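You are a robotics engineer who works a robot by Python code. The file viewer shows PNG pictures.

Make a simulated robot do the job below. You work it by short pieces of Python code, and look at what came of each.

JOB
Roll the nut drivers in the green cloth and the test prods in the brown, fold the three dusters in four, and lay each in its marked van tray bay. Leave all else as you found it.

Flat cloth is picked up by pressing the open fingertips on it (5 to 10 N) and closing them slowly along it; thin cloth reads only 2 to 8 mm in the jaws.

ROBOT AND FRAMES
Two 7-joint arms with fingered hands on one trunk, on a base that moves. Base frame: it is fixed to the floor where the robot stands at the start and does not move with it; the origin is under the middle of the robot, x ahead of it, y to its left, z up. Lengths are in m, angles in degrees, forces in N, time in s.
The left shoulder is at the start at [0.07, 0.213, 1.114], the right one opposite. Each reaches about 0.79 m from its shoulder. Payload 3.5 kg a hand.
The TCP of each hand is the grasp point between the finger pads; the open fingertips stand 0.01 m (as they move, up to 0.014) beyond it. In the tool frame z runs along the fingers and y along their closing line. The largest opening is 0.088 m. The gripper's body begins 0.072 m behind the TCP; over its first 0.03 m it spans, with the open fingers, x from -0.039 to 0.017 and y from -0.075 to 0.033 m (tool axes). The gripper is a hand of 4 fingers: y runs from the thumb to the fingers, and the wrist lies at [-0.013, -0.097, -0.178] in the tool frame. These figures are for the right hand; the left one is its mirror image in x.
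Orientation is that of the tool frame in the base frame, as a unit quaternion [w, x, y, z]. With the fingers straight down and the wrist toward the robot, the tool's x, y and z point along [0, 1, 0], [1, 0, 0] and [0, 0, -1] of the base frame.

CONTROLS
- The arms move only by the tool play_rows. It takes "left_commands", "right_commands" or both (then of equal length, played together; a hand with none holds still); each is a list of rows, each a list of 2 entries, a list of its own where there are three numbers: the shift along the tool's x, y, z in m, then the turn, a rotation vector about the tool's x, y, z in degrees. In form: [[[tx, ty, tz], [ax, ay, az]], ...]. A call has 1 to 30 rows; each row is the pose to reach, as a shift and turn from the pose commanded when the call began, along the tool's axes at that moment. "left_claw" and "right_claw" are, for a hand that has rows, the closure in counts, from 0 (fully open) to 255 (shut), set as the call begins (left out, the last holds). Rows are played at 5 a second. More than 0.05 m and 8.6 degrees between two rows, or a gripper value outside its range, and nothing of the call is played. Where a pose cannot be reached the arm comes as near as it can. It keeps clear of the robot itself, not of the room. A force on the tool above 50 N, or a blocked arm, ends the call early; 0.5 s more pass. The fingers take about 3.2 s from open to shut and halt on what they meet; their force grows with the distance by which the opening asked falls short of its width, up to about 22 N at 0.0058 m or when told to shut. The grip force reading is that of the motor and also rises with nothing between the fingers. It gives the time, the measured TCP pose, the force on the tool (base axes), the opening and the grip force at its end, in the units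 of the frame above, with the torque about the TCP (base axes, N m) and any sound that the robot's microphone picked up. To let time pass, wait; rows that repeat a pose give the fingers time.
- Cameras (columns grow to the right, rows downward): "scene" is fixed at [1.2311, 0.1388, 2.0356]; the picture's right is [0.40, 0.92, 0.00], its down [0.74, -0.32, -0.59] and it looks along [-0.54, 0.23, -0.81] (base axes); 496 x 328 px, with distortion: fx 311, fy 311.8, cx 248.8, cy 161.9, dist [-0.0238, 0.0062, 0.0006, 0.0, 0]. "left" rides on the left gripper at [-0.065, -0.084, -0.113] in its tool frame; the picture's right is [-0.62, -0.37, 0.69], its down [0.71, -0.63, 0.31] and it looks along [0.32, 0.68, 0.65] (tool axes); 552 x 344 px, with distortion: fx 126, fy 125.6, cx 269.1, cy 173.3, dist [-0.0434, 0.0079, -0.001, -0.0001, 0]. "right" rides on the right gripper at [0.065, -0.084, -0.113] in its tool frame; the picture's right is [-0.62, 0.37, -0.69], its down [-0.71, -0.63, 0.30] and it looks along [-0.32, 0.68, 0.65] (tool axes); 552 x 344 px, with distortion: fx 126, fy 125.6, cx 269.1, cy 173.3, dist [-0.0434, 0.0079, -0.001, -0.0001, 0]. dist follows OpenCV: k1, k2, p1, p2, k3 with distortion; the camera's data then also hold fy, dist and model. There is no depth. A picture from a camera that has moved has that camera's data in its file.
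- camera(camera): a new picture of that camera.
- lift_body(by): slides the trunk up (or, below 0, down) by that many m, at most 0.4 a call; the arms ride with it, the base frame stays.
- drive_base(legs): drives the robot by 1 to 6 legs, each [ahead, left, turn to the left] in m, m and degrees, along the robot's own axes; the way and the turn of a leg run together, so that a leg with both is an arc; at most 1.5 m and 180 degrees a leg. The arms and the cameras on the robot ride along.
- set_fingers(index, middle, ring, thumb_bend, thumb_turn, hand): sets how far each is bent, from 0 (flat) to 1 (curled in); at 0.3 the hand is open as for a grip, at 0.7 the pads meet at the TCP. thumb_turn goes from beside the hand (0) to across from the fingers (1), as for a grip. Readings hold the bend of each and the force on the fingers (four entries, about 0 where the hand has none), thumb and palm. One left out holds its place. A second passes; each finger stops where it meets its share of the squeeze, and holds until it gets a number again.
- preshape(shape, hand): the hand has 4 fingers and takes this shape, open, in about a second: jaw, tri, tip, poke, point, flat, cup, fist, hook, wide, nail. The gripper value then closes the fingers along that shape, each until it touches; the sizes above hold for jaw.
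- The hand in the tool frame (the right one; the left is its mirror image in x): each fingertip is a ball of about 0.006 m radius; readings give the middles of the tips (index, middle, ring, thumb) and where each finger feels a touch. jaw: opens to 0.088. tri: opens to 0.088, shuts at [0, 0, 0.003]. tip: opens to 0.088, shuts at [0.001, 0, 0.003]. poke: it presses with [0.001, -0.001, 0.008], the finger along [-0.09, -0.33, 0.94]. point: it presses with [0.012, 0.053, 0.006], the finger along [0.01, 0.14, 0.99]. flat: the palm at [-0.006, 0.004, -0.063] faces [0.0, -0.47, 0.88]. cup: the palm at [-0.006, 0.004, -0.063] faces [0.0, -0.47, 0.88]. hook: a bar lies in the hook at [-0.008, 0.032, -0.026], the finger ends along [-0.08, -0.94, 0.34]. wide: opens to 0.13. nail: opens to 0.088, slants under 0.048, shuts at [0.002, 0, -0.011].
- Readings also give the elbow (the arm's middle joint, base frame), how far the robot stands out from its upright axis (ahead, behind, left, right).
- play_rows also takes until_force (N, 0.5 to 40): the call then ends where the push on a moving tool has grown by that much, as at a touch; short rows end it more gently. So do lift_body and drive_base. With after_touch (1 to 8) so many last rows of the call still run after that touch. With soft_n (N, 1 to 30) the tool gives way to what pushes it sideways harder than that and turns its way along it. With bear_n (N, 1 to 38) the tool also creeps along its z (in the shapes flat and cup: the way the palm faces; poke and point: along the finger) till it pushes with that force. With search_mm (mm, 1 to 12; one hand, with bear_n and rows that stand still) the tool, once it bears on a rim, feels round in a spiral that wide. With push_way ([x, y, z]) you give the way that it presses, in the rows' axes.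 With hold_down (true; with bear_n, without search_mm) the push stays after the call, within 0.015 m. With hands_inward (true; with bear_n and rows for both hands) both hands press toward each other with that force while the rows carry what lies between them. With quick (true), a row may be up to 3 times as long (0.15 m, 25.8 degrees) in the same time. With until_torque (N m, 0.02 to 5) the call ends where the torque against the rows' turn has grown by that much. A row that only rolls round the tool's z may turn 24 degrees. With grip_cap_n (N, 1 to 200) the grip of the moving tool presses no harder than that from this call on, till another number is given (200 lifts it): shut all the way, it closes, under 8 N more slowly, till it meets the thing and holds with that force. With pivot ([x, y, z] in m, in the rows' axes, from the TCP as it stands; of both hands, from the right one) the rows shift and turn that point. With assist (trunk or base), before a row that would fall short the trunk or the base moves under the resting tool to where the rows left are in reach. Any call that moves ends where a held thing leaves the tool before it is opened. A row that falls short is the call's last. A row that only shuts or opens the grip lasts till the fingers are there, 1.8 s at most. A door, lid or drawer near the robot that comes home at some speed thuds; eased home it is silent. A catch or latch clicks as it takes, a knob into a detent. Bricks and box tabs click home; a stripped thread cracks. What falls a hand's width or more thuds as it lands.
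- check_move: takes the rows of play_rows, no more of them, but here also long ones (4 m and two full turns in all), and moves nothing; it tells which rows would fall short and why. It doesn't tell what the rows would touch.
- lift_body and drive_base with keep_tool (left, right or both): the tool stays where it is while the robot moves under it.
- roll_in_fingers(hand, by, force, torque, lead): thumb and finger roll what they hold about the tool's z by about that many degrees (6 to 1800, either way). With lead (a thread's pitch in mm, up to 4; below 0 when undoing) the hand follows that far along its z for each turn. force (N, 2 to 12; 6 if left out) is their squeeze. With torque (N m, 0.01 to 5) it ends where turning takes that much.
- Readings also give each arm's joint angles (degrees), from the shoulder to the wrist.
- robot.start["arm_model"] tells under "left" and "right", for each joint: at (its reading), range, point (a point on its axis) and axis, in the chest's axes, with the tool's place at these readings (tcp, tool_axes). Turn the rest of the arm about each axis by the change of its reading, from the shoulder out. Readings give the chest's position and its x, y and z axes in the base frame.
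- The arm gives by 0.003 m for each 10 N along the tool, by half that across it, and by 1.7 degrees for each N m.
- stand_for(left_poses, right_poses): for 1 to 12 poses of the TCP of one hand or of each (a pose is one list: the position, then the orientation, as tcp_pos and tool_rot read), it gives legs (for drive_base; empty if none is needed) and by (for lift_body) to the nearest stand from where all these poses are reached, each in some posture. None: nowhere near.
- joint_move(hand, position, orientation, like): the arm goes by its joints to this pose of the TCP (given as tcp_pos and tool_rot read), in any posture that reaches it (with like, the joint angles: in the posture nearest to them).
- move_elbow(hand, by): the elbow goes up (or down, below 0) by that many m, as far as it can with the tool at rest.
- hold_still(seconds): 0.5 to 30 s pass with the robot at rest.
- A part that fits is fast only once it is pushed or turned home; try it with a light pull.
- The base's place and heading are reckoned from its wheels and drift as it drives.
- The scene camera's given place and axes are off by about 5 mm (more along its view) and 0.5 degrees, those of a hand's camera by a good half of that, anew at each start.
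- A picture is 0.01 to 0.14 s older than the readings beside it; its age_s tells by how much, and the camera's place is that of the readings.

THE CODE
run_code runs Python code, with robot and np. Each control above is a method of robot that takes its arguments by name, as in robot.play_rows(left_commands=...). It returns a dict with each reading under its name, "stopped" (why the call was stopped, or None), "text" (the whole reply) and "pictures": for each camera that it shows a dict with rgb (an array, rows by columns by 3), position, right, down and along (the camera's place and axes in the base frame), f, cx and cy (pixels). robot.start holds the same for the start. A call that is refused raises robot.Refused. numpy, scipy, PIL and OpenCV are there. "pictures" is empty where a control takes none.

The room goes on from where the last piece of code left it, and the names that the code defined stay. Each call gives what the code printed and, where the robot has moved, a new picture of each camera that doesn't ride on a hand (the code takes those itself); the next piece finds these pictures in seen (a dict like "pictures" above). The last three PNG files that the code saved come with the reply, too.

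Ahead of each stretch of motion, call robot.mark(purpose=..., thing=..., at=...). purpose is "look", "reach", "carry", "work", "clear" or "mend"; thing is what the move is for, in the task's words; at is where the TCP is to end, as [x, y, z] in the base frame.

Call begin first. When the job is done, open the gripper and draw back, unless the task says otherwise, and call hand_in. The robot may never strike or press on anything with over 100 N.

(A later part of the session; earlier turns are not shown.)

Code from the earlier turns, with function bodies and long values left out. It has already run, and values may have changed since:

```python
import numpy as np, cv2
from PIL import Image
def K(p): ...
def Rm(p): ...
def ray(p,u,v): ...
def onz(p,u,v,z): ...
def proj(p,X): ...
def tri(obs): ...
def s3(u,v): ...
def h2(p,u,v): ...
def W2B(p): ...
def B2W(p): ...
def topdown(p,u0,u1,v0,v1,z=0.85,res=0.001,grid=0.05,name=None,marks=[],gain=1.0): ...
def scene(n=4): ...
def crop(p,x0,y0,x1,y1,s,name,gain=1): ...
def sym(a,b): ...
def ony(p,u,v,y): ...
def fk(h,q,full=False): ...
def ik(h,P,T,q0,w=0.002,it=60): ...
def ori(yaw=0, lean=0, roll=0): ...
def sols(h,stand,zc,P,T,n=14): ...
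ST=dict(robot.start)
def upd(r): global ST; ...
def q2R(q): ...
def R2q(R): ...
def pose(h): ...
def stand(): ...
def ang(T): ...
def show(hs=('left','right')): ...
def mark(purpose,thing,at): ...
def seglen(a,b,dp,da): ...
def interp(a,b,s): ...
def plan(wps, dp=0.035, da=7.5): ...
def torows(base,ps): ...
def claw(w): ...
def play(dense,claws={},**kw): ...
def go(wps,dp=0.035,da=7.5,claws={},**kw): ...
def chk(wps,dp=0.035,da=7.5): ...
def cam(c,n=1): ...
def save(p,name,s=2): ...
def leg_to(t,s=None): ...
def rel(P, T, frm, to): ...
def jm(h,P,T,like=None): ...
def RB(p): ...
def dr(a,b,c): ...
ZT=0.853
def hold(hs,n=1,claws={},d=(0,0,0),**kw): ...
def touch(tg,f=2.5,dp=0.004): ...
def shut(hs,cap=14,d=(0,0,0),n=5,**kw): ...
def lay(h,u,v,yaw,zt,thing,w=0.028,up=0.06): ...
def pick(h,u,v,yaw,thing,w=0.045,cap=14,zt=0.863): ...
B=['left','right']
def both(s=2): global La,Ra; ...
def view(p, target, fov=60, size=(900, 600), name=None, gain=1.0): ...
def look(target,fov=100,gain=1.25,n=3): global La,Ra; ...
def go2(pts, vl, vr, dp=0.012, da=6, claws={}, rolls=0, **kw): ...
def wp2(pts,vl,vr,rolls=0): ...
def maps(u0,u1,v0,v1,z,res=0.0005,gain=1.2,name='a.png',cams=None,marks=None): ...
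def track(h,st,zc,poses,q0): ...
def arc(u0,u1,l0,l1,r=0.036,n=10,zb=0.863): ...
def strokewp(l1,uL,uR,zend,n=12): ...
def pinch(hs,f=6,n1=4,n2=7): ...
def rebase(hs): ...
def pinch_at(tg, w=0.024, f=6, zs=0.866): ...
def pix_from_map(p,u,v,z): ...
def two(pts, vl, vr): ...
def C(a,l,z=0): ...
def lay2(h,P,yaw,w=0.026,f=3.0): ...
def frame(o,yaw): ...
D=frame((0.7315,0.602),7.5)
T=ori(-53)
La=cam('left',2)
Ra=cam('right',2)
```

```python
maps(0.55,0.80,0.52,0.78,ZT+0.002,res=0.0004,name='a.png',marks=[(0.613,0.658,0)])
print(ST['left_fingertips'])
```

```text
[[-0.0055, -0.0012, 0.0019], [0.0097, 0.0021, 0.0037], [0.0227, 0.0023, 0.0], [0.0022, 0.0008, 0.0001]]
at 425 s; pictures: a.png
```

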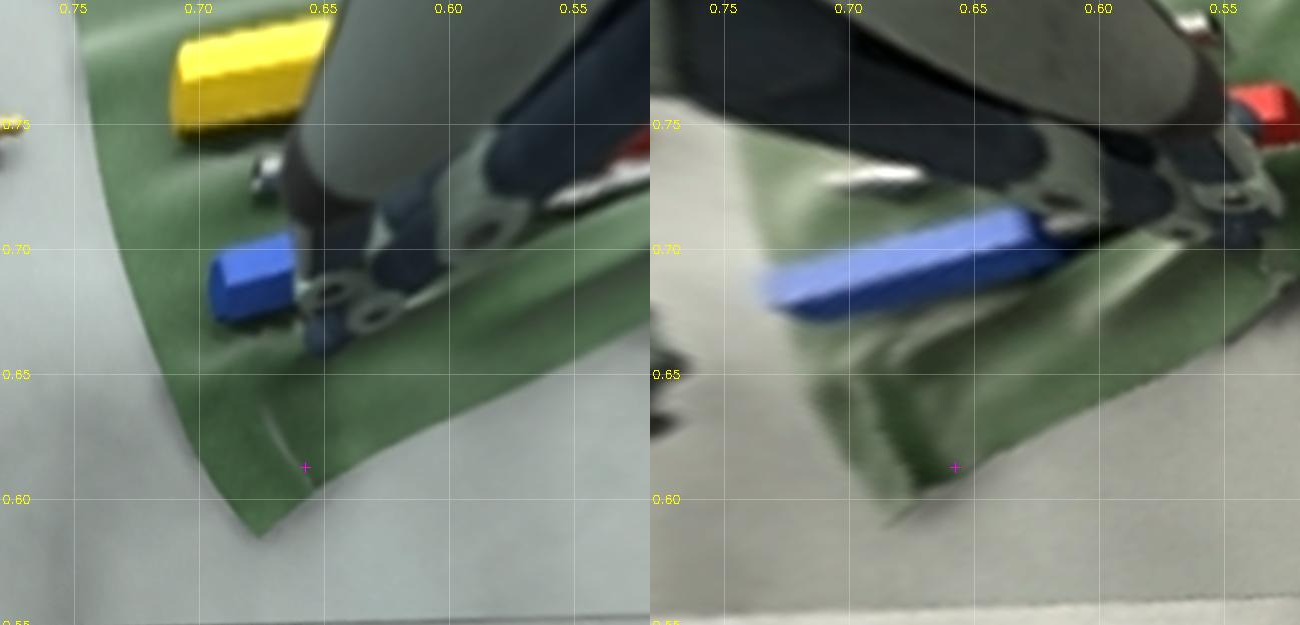

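```python
mark('mend','green cloth',(0.621,0.660,0.866))
T=ori(-58)
go({'left':[((0.625,0.664,0.895),ori(-62)),((0.621,0.660,0.878),T),((0.621,0.660,0.872),T),((0.621,0.660,0.866),T)]},dp=[0.01,0.006,0.006,0.006],claws={'left':claw(0.032)})
print(ST['left_grip_width'],ST['left_fingertips'])
hold(['left'],4,bear_n=7); show(['left'])
La=cam('left',1); view(La,pose('left')[0],70,(800,600),'a.png',1.2)
hold(['left'],8,{'left':255},bear_n=7,grip_cap_n=20)
show(['left']); print(ST['left_fingertips'])
mark('work','green cloth',D(-0.05,0,0.915))
go({'left':[((0.628,0.664,0.882),ori(-62))]},dp=0.012)
show(B)
La=cam('left',2);Ra=cam('right',2)
view(La,pose('left')[0],70,(800,600),'left.png',1.2);view(Ra,D(-0.04,-0.03,0.87),90,(900,600),'right.png',1.2)
```

```text
0.0323 [[-0.0058, 0.0223, 0.0038], [0.0097, 0.0207, 0.0035], [0.0236, 0.0227, 0.0005], [0.0, -0.0235, 0.0023]]
t 428.6 stand [0.346 0.547 0.2  ] chest z 1.2683 stopped None
  left [0.621  0.6581 0.8606] [-58.2  -0.3  -0. ] F [-0.4  0.9  8.2] w 0.033 gf 0.1 ff [0.1, 0.1, 0.0, 0.0, 0.1, 0.1] el [0.61 0.98 1.22] q [  83.   51.   34.  134.   -8.   36. -114.]
t 432.4 stand [0.346 0.547 0.2  ] chest z 1.2682 stopped None
  left [0.6213 0.658  0.8612] [-58.2  -0.5  -0. ] F [-0.2  0.3  8.2] w 0.0 gf 19.5 ff [0.0, 0.0, 0.1, 0.1, 0.0, 0.0] el [0.61 0.98 1.22] q [  83.   51.   34.  134.   -8.   36. -114.]
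[[-0.0041, 0.0048, 0.0024], [0.0077, -0.0002, 0.004], [0.0234, -0.0021, 0.0008], [0.0012, -0.0052, 0.0031]]
t 433.4 stand [0.346 0.547 0.2  ] chest z 1.2678 stopped None
  left [0.6283 0.6653 0.8792] [-61.9   0.4  -0.3] F [0.1 0.1 0.1] w 0.0 gf 19.9 ff [0.1, 0.0, 0.0, 0.1, 0.0, 0.1] el [0.61 0.98 1.25] q [  91.   52.   33.  136.   -1.   31. -110.]
  right [0.6944 0.4999 0.9122] [97.9  0.1  7.9] F [0.4 0.1 0.2] w 0.0 gf 20.1 ff [0.0, 0.0, 0.0, 0.1, 0.0, 0.0] el [0.69 0.23 1.31] q [ 104.   25.   37.  112.    8.  -15. -102.]
at 433 s; pictures: scene, a.png, left.png, right.png
```

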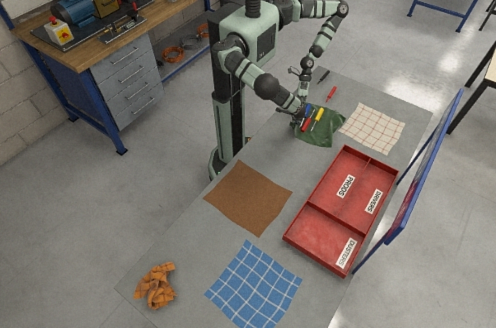

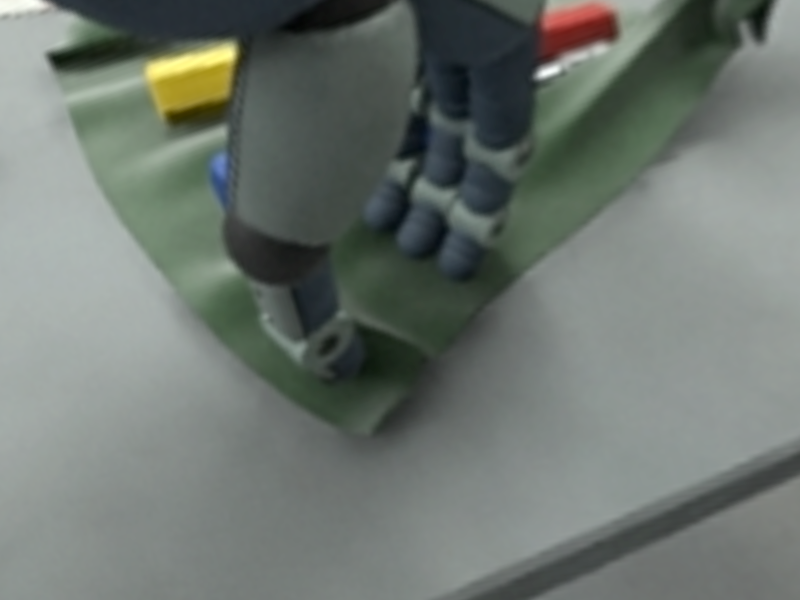

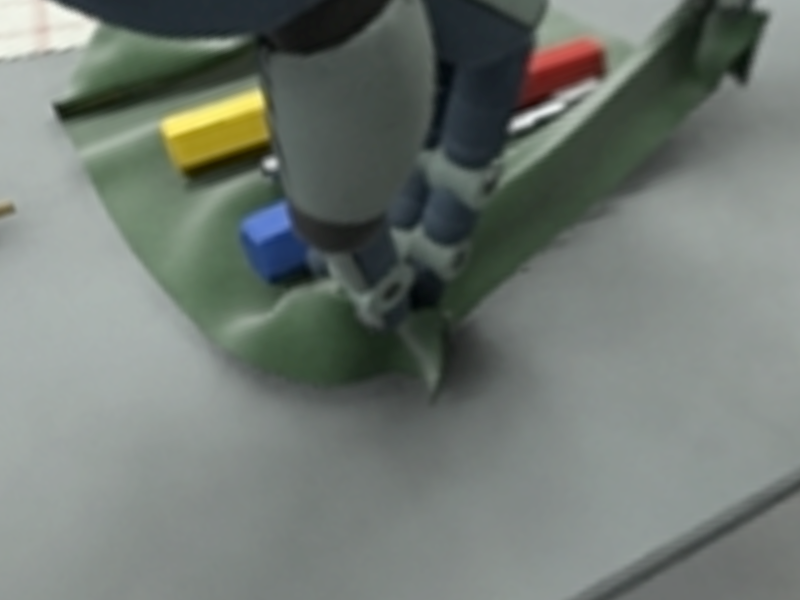

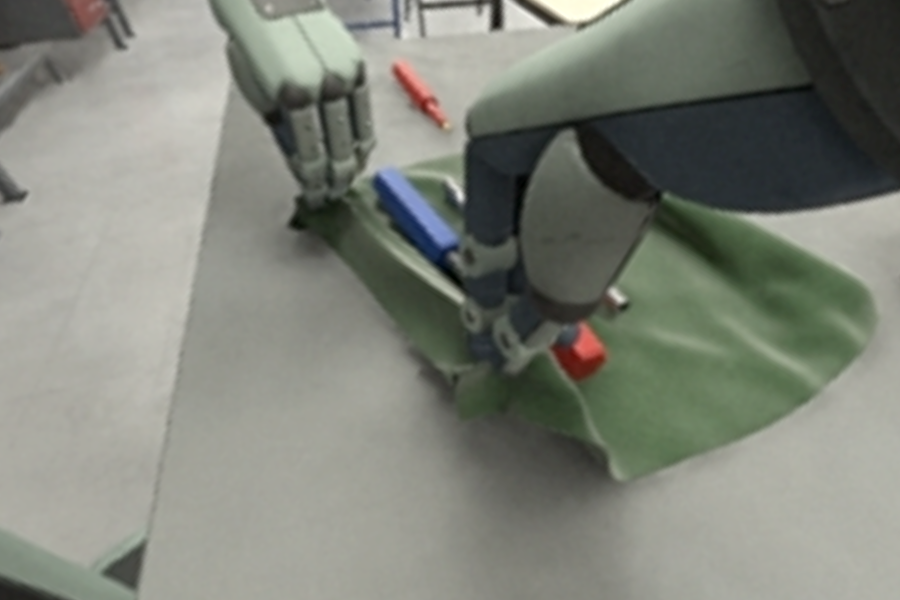

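```python
path=[(-0.078,-0.05,0.906,0.913,4,8,-72,98),(-0.05,-0.045,0.918,0.916,9,9,-78,98),(-0.02,-0.02,0.919,0.917,16,16,-82,97),(0.01,0.01,0.912,0.911,22,22,-82,97),(0.035,0.035,0.904,0.904,28,28,-82,97)]
ll=[0.083,0.088,0.089,0.089,0.089]
W1={'left':[(D(al,l,zl),D.tilt(ori(yl),tl)) for (al,ar,zl,zr,tl,tr,yl,yr),l in zip(path,ll)],'right':[(D(ar,-0.094,zr),D.tilt(ori(yr),tr)) for al,ar,zl,zr,tl,tr,yl,yr in path]}
mark('work','green cloth',D(0.035,0,0.904))
go(W1,dp=0.011)
show(B)
Sa=cam('scene',3);La=cam('left',2);Ra=cam('right',2)
view(La,D(0,0.05,0.87),90,(900,600),'left.png',1.2);view(Ra,D(0,-0.05,0.87),90,(900,600),'right.png',1.2)
crop(Sa,270,85,360,160,10,'c.png',1.2)
```

```text
t 437.0 stand [0.346 0.547 0.2  ] chest z 1.2679 stopped None
  left [0.7538 0.6947 0.9044] [-82.   -0.1 -27.6] F [-0.1 -0.1  0.2] w 0.0 gf 19.8 ff [0.1, 0.1, 0.0, 0.0, 0.0, 0.1] el [0.67 0.91 1.28] q [ 97.  35.  38.  87.  13. -45. -96.]
  right [0.7786 0.514  0.9035] [97.2  0.1 28.1] F [1.  0.5 0.7] w 0.0 gf 20.5 ff [0.0, 0.0, 0.0, 0.0, 0.0, 0.0] el [0.71 0.3  1.26] q [ 92.  11.  40.  68.  10. -56. -92.]
at 437 s; pictures: scene, left.png, right.png, c.png
```

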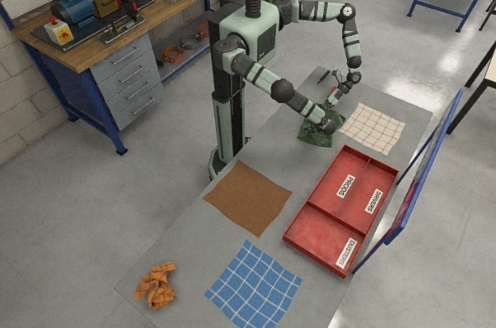

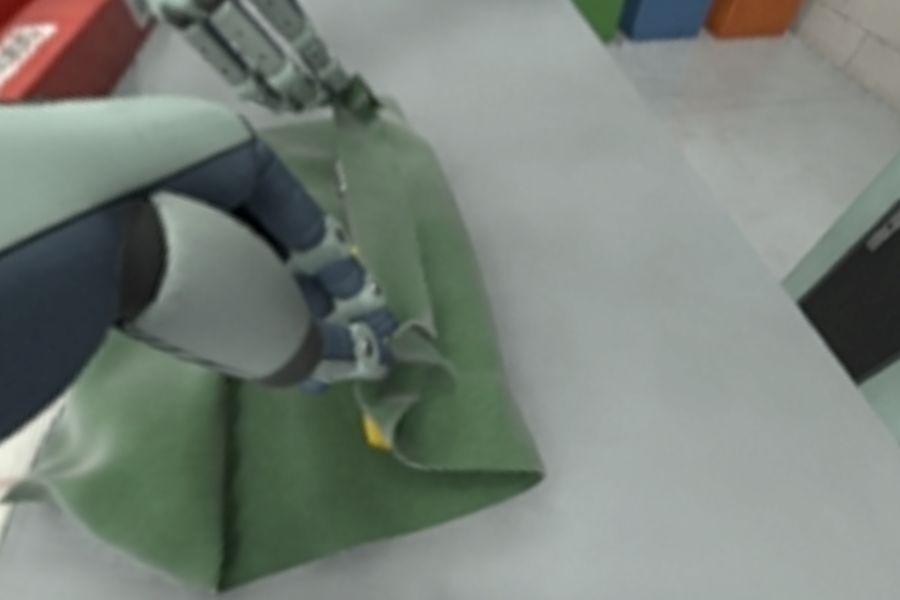

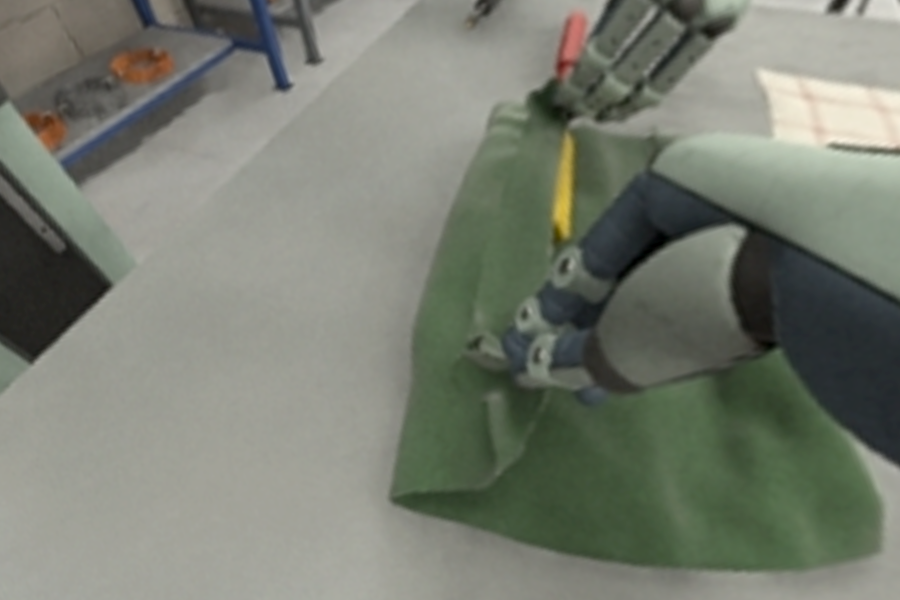

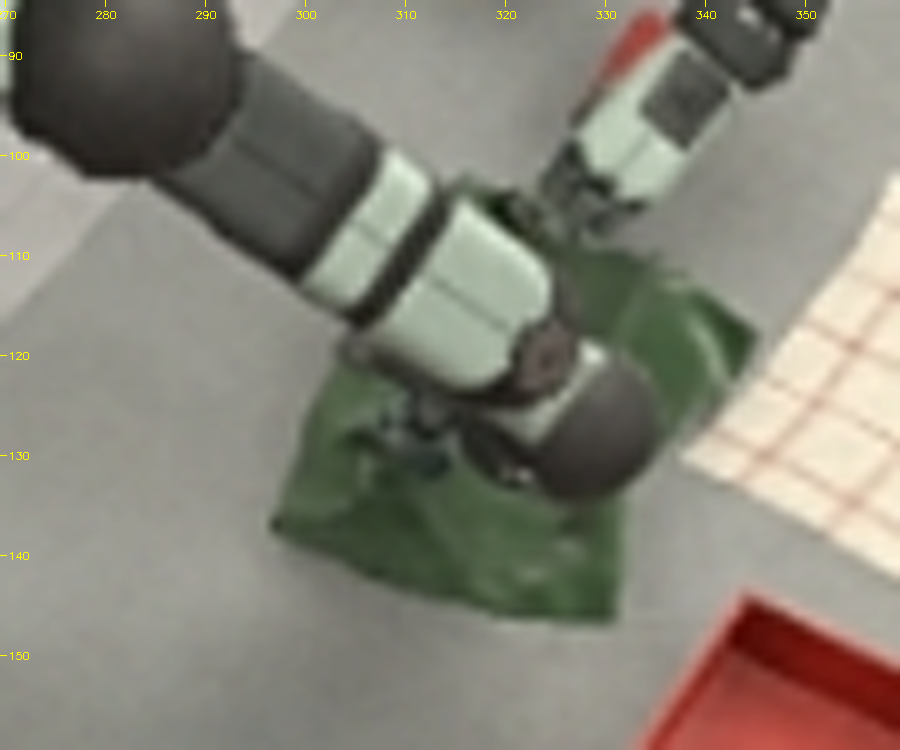

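```python
maps(0.62,0.95,0.42,0.80,ZT+0.010,res=0.00055,name='a.png',gain=1.4)
```

```text
at 437 s; pictures: a.png
```

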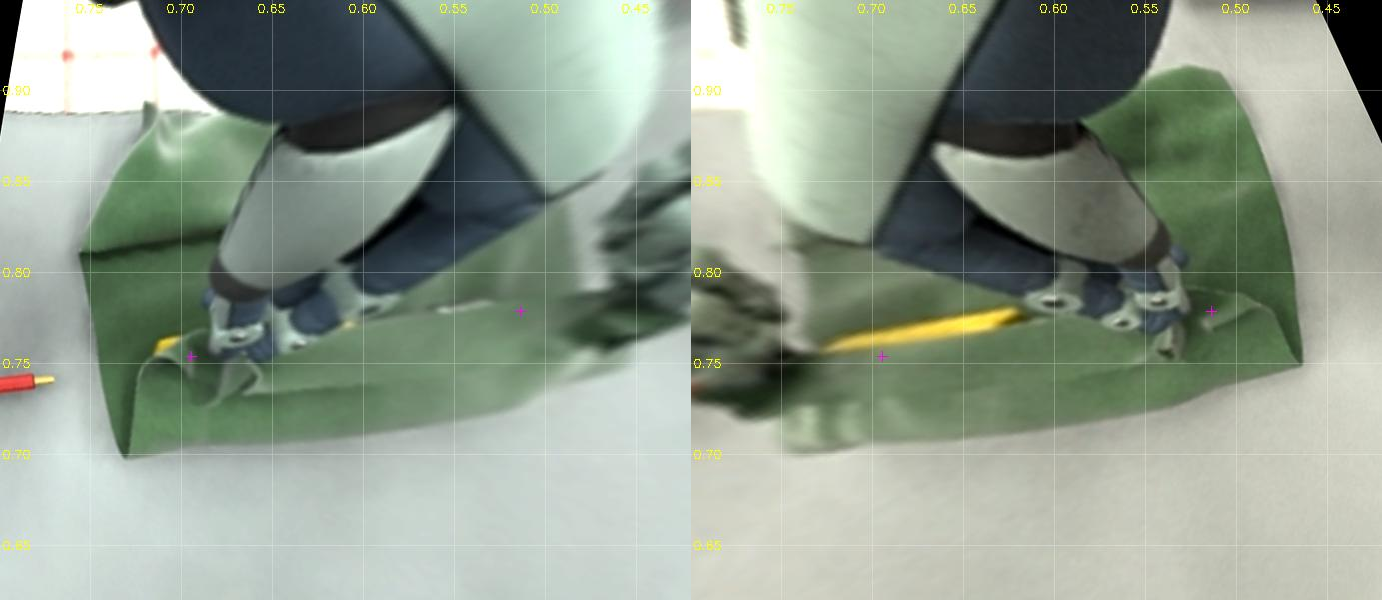

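```python
mark('work','green cloth',D(0.075,0,0.875))
W2={'left':[(D(0.06,0.089,0.897),D.tilt(ori(-82),30)),(D(0.076,0.089,0.886),D.tilt(ori(-82),30))],'right':[(D(0.06,-0.094,0.897),D.tilt(ori(97),30)),(D(0.076,-0.094,0.886),D.tilt(ori(97),30))]}
go(W2,dp=0.009)
touch({'left':(D(0.076,0.089,0.872),D.tilt(ori(-82),30)),'right':(D(0.076,-0.094,0.873),D.tilt(ori(97),30))},f=3)
show(B)
Sa=cam('scene',3);La=cam('left',2);Ra=cam('right',2)
view(La,D(0.03,0.05,0.87),90,(900,600),'left.png',1.2);view(Ra,D(0.03,-0.05,0.87),90,(900,600),'right.png',1.2)
maps(0.62,0.95,0.42,0.80,ZT+0.010,res=0.00055,name='a.png',gain=1.4)
```

```text
t 441.0 stand [0.346 0.547 0.2  ] chest z 1.2679 stopped None
  left [0.7957 0.6998 0.8721] [-82.1   0.1 -30. ] F [ 0.2 -0.   1.6] w 0.0 gf 19.4 ff [0.0, 0.0, 0.0, 0.0, 0.0, 0.0] el [0.69 0.88 1.24] q [ 88.  27.  39.  66.  10. -57. -95.]
  right [0.8185 0.5184 0.8738] [97.3  0.1 30.1] F [1.5 0.6 0.9] w 0.0 gf 20.3 ff [0.0, 0.0, 0.0, 0.0, 0.1, 0.0] el [0.7  0.35 1.2 ] q [ 80.   1.  38.  39.   8. -72. -90.]
at 441 s; pictures: scene, left.png, right.png, a.png
```

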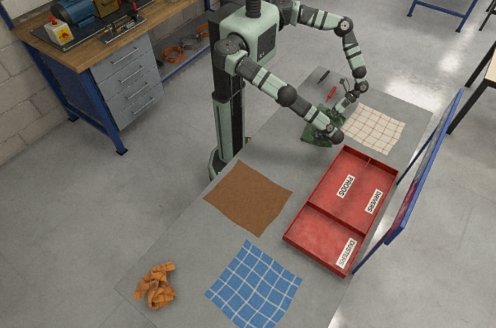

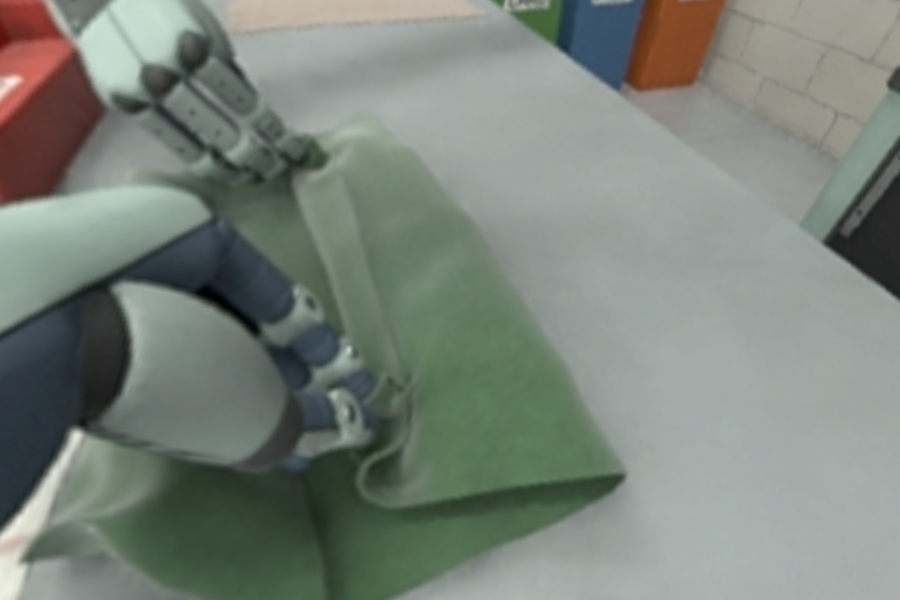

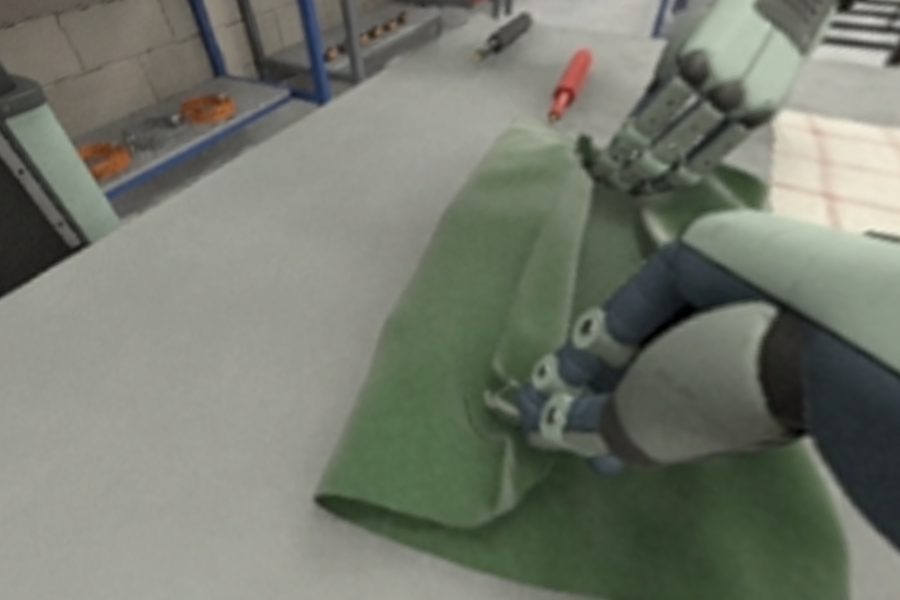

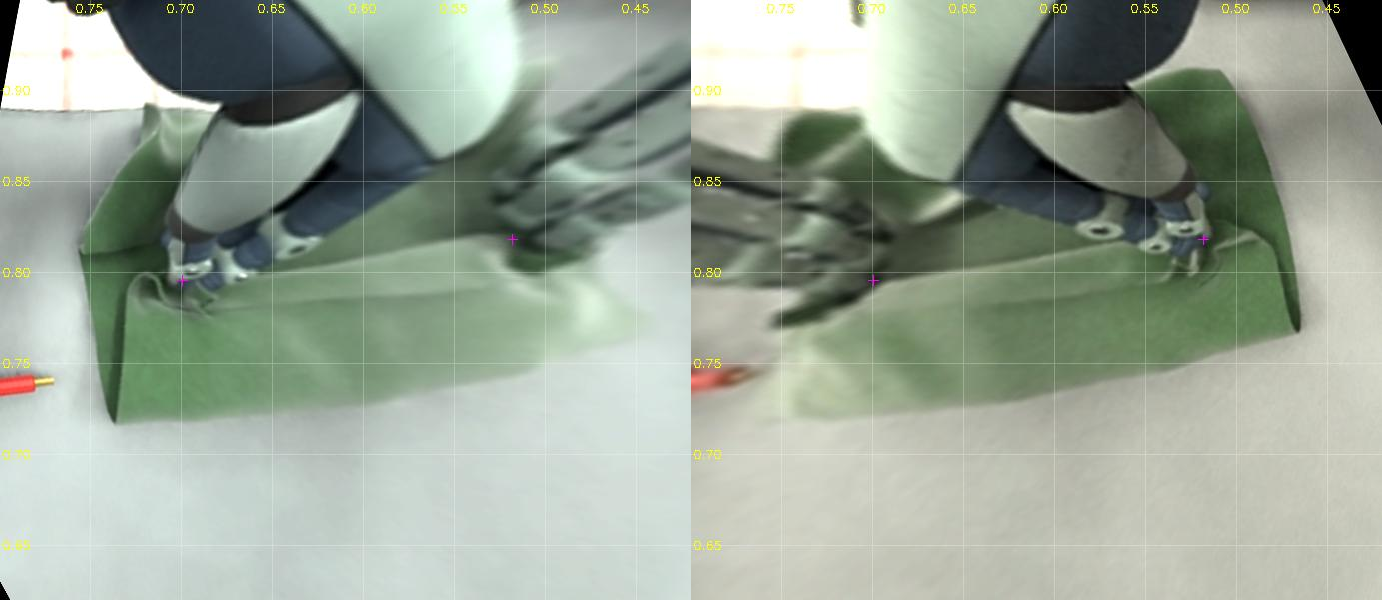

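```python
mark('clear','green cloth',D(0.085,0,0.93))
hold(B,4,{h:claw(0.03) for h in B},d=(0,0,0.001))
go({'left':[(D(0.082,0.089,0.895),D.tilt(ori(-82),22)),(D(0.095,0.089,0.935),D.tilt(ori(-82),0))],'right':[(D(0.082,-0.094,0.896),D.tilt(ori(97),22)),(D(0.095,-0.094,0.935),D.tilt(ori(97),0))]},dp=0.015)
show(B)
Sa=cam('scene',3);La=cam('left',2);Ra=cam('right',2)
crop(Sa,280,85,370,160,10,'c.png',1.3)
Image.fromarray(np.concatenate([view(La,D(0.1,0.05,0.87),90,(750,600),None,1.3),view(Ra,D(0.1,-0.05,0.87),90,(750,600),None,1.3)],1)).save('b.png')
maps(0.66,1.0,0.42,0.80,ZT+0.005,res=0.00055,name='a.png',gain=1.3)
```

```text
t 443.8 stand [0.346 0.547 0.2  ] chest z 1.2676 stopped None
  left [0.8147 0.7022 0.9354] [-81.7   0.1   0.1] F [-0.1  0.1  0.4] w 0.0307 gf 0.0 ff [0.0, 0.0, 0.0, 0.0, 0.0, 0.0] el [0.65 0.94 1.32] q [ 108.   40.   37.  100.   12.  -21. -107.]
  right [0.8378 0.5203 0.935 ] [96.8 -0.4 -0. ] F [0.  0.  0.2] w 0.031 gf 0.1 ff [0.0, 0.1, 0.0, 0.1, 0.1, 0.1] el [0.7  0.27 1.31] q [ 103.   16.   40.   84.    6.  -30. -102.]
at 444 s; pictures: scene, c.png, b.png, a.png
```

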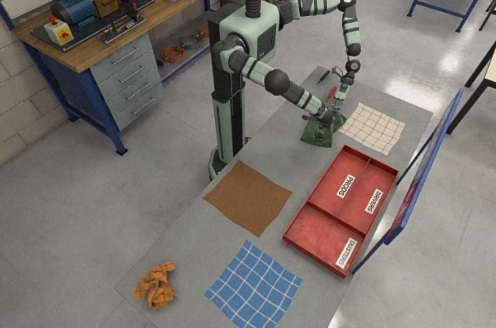

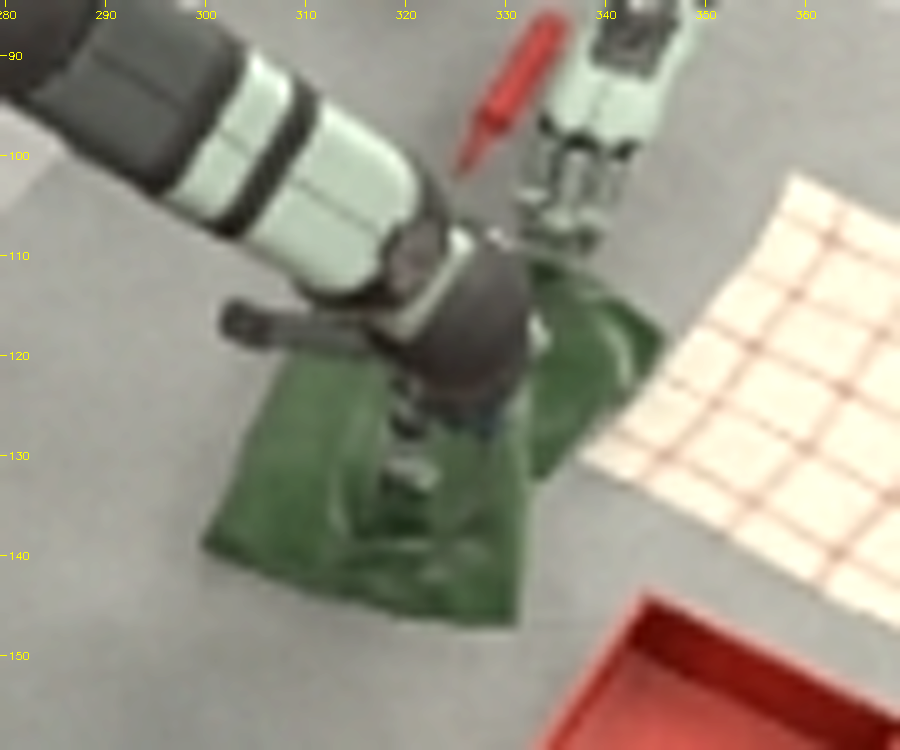

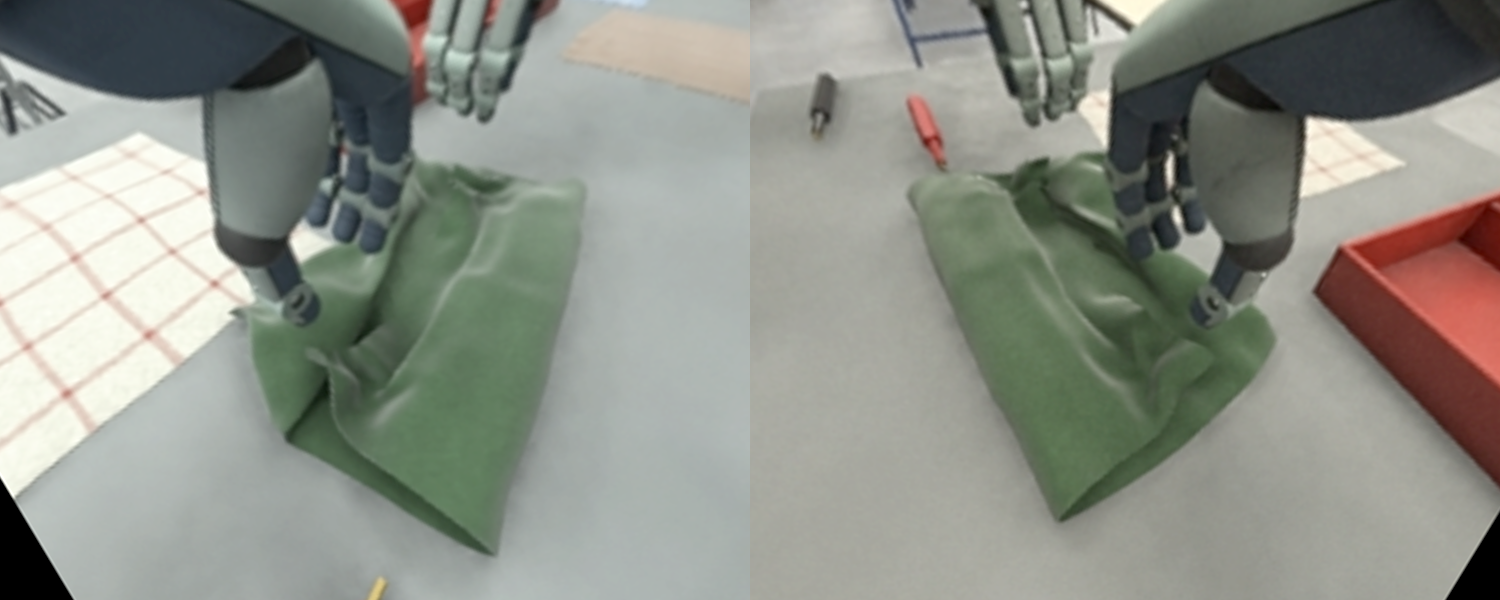

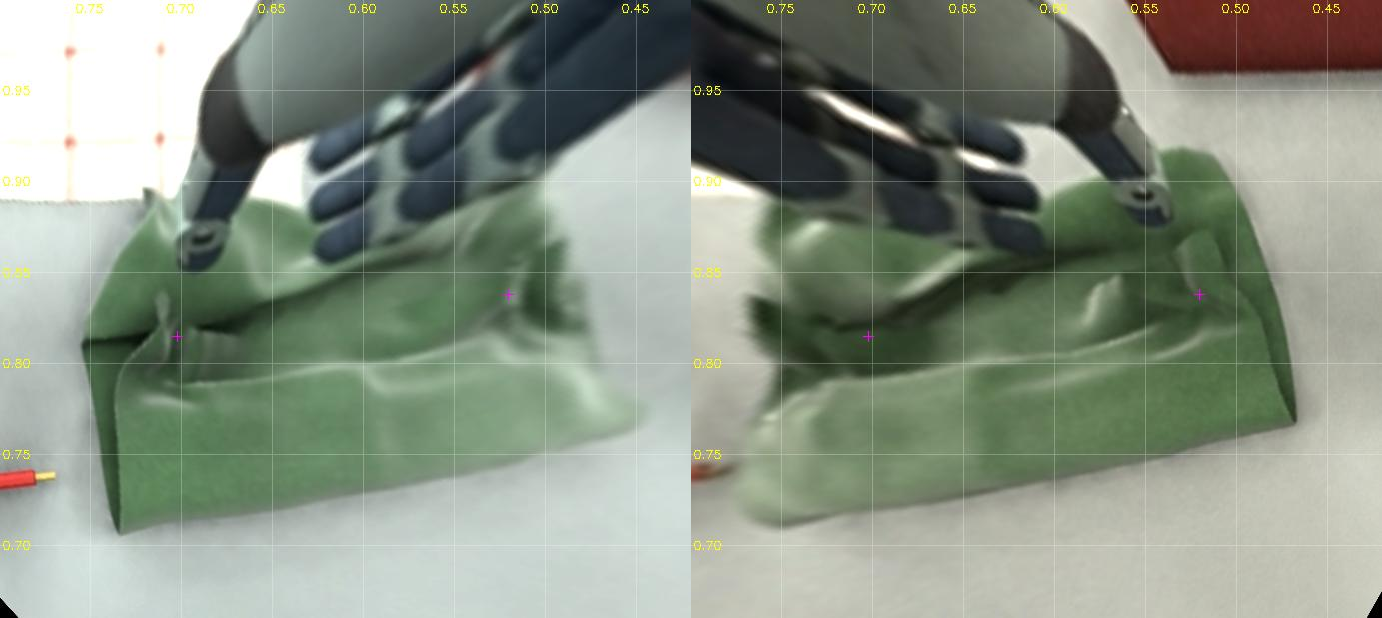

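```python
TL=D.tilt(ori(-85),-3); TR=ori(103)
W={'left':[((0.85,0.693,0.91),TL),((0.857,0.690,0.892),TL)],'right':[((0.88,0.532,0.91),TR),((0.888,0.535,0.892),TR)]}
print(chk({'left':W['left']+[((0.857,0.690,0.86),TL)],'right':W['right']+[((0.888,0.535,0.86),TR)]})[:300])
mark('reach','green cloth',(0.872,0.61,0.866))
go(W,dp=0.02,claws={h:claw(0.032) for h in B})
show(B)
Sa=cam('scene',3);La=cam('left',2);Ra=cam('right',2)
Image.fromarray(np.concatenate([view(La,(0.86,0.68,0.86),80,(750,600),None,1.3),view(Ra,(0.885,0.54,0.86),80,(750,600),None,1.3)],1)).save('b.png')
maps(0.70,1.0,0.44,0.80,ZT+0.005,res=0.0005,name='a.png',gain=1.2)
```

```text
every row is in reach
left fingertips at the last pose, as now bent (base frame): [[0.382, 1.015, 0.858], [0.393, 1.023, 0.858], [0.404, 1.031, 0.862], [0.36, 1.053, 0.859]]
right fingertips at the last pose, as now bent (base frame): [[0.463, 0.93, 0.857], [0.473, 0.94, 0.857], [0.483, 0.95, 0.86],
t 445.7 stand [0.346 0.547 0.2  ] chest z 1.2676 stopped None
  left [0.8572 0.6902 0.8923] [-85.2   0.3   2.8] F [0.1 0.1 0.2] w 0.032 gf 0.1 ff [0.0, 0.0, 0.0, 0.0, 0.0, 0.1] el [0.68 0.9  1.28] q [  99.   32.   38.   84.    7.  -26. -110.]
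  right [0.889  0.5352 0.8921] [103.    0.    0.3] F [ 0.3 -0.2  0.2] w 0.0323 gf 0.0 ff [0.0, 0.0, 0.0, 0.0, 0.0, 0.0] el [0.71 0.33 1.25] q [  91.    5.   38.   54.    3.  -47. -106.]
at 446 s; pictures: scene, b.png, a.png
```

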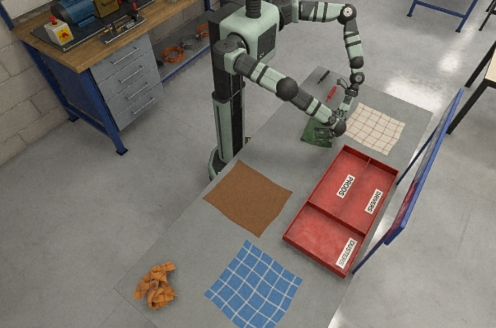

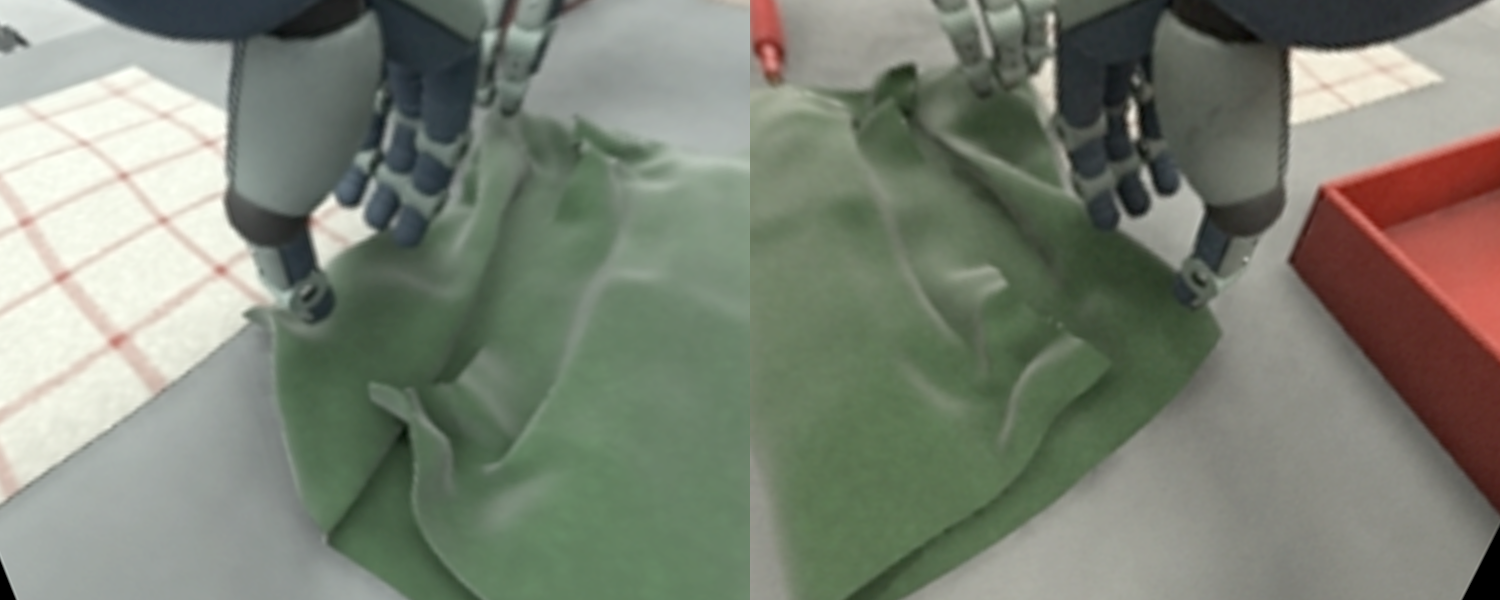

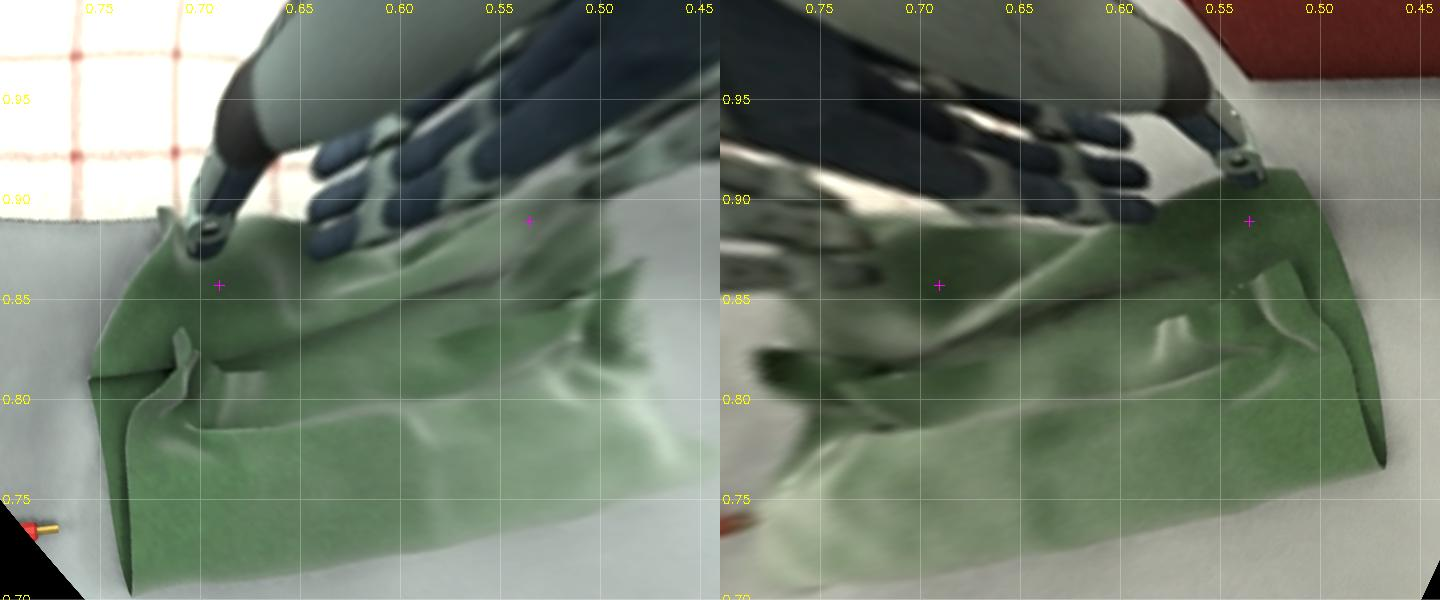

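```python
go({'left':[((0.860,0.690,0.876),TL),((0.860,0.690,0.867),TL)],'right':[((0.889,0.535,0.876),TR),((0.889,0.535,0.867),TR)]},dp=0.01)
pinch(B,f=7,n2=8)
show(B); print(ST['left_fingertips'],ST['right_fingertips'])
mark('work','green cloth',(0.85,0.61,0.92))
go({'left':[((0.856,0.692,0.89),TL),((0.838,0.693,0.918),D.tilt(ori(-83),-5))],'right':[((0.884,0.532,0.89),TR),((0.864,0.526,0.918),D.tilt(ori(100),-5))]},dp=0.011)
show(B)
Sa=cam('scene',3);La=cam('left',2);Ra=cam('right',2)
crop(Sa,280,85,370,160,10,'c.png',1.3)
Image.fromarray(np.concatenate([view(La,(0.82,0.66,0.87),90,(750,600),None,1.3),view(Ra,(0.84,0.56,0.87),90,(750,600),None,1.3)],1)).save('b.png')
```

```text
t 451.7 stand [0.346 0.547 0.2  ] chest z 1.268 stopped None
  left [0.8601 0.6897 0.8613] [-85.2  -0.1   3.3] F [-0.9  0.1  6.6] w 0.0 gf 19.9 ff [0.0, 0.2, 0.0, 0.0, 0.0, 0.1] el [0.68 0.89 1.26] q [  93.   29.   38.   78.    4.  -26. -111.]
  right [0.8885 0.5356 0.8644] [103.    0.2  -0.4] F [-0.  -0.4  7. ] w 0.0 gf 19.7 ff [0.1, 0.0, 0.0, 0.0, 0.0, 0.0] el [0.71 0.34 1.22] q [  86.    3.   36.   48.    1.  -47. -106.]
[[-0.0062, -0.0009, 0.0034], [0.01, -0.0017, 0.0033], [0.0226, -0.0012, -0.0002], [0.001, 0.0001, 0.0023]] [[0.0058, 0.0037, 0.0044], [-0.0102, 0.0049, 0.0048], [-0.0236, -0.002, 0.0004], [-0.0011, -0.0071, 0.0027]]
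t 454.0 stand [0.346 0.547 0.2  ] chest z 1.2677 stopped None
  left [0.8381 0.6933 0.9145] [-82.9   0.    4.7] F [0.1 0.  0.2] w 0.0 gf 2.9 ff [0.0, 0.0, 0.1, 0.1, 0.0, 0.0] el [0.66 0.92 1.31] q [ 104.   36.   35.   95.    7.  -18. -109.]
  right [0.8639 0.5252 0.9141] [ 1.002e+02 -1.000e-01 -4.700e+00] F [-0.2  0.1 -0.3] w 0.0 gf 19.7 ff [0.0, 0.1, 0.0, 0.0, 0.0, 0.0] el [0.71 0.29 1.29] q [ 100.   12.   36.   76.    1.  -31. -105.]
at 454 s; pictures: scene, c.png, b.png
```

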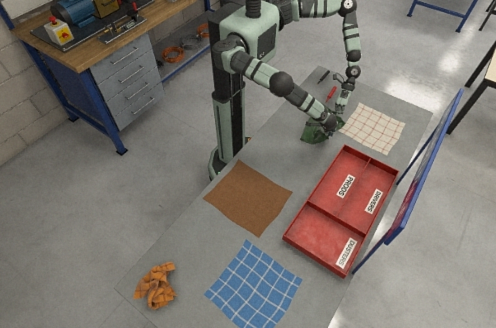

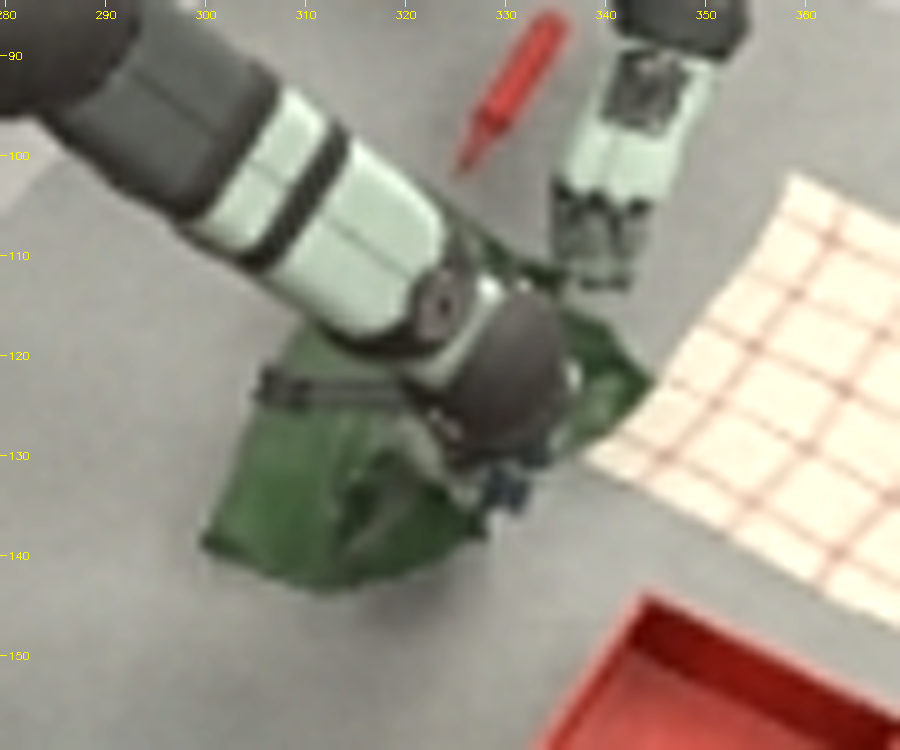

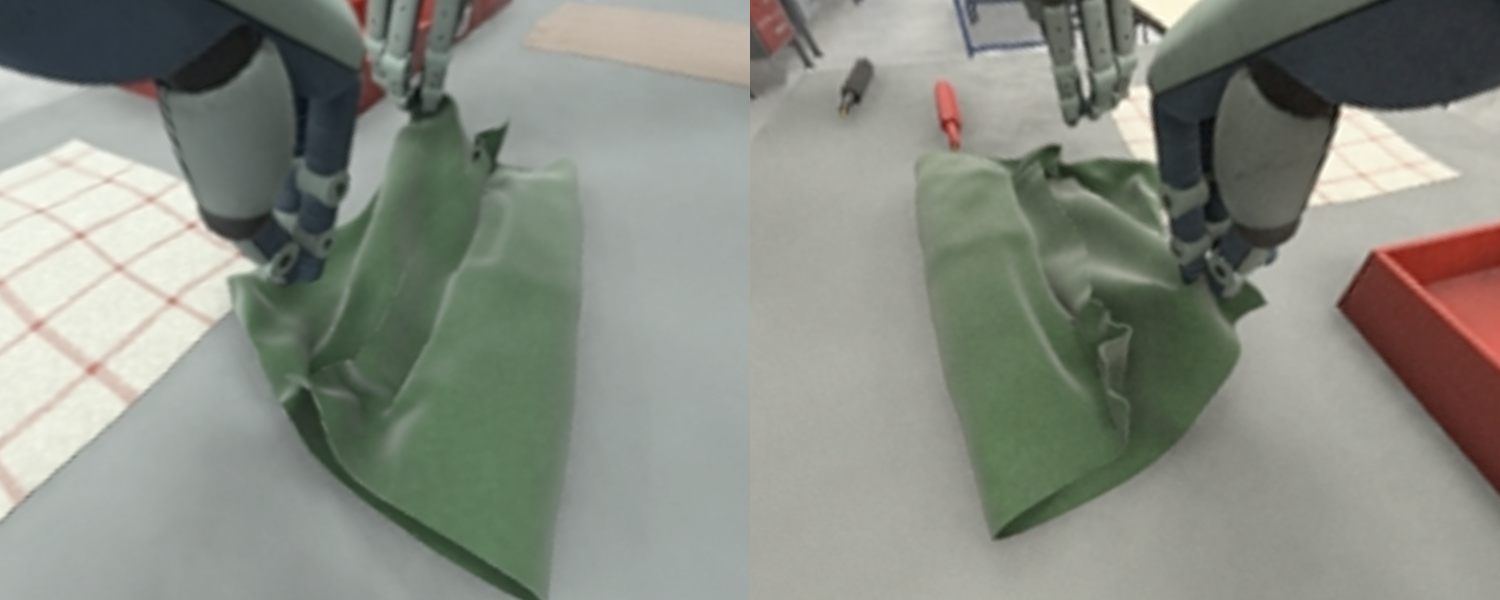

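```python
maps(0.70,1.0,0.50,0.80,ZT+0.005,res=0.00045,name='a.png',gain=1.2)
topdown(Sa,0.70,1.0,0.45,0.80,z=ZT+0.005,res=0.0005,name='b.png',gain=1.3)
print(ST['left_touch'],ST['right_touch'],ST['left_ft_torque'],ST['right_ft_torque'])
```

```text
[[-0.0043, 0.0086, 0.0018], [0.0085, 0.0082, 0.0024], [0.0226, 0.0071, 0.0017], [0.0002, -0.0119, 0.0045]] [[0.0059, 0.0113, -0.0001], [-0.0092, 0.0101, 0.001], [-0.023, 0.0094, -0.0016], [0.001, -0.0114, -0.0023]] [-0.01, 0.01, -0.01] [0.05, 0.0, 0.0]
at 454 s; pictures: a.png, b.png
```

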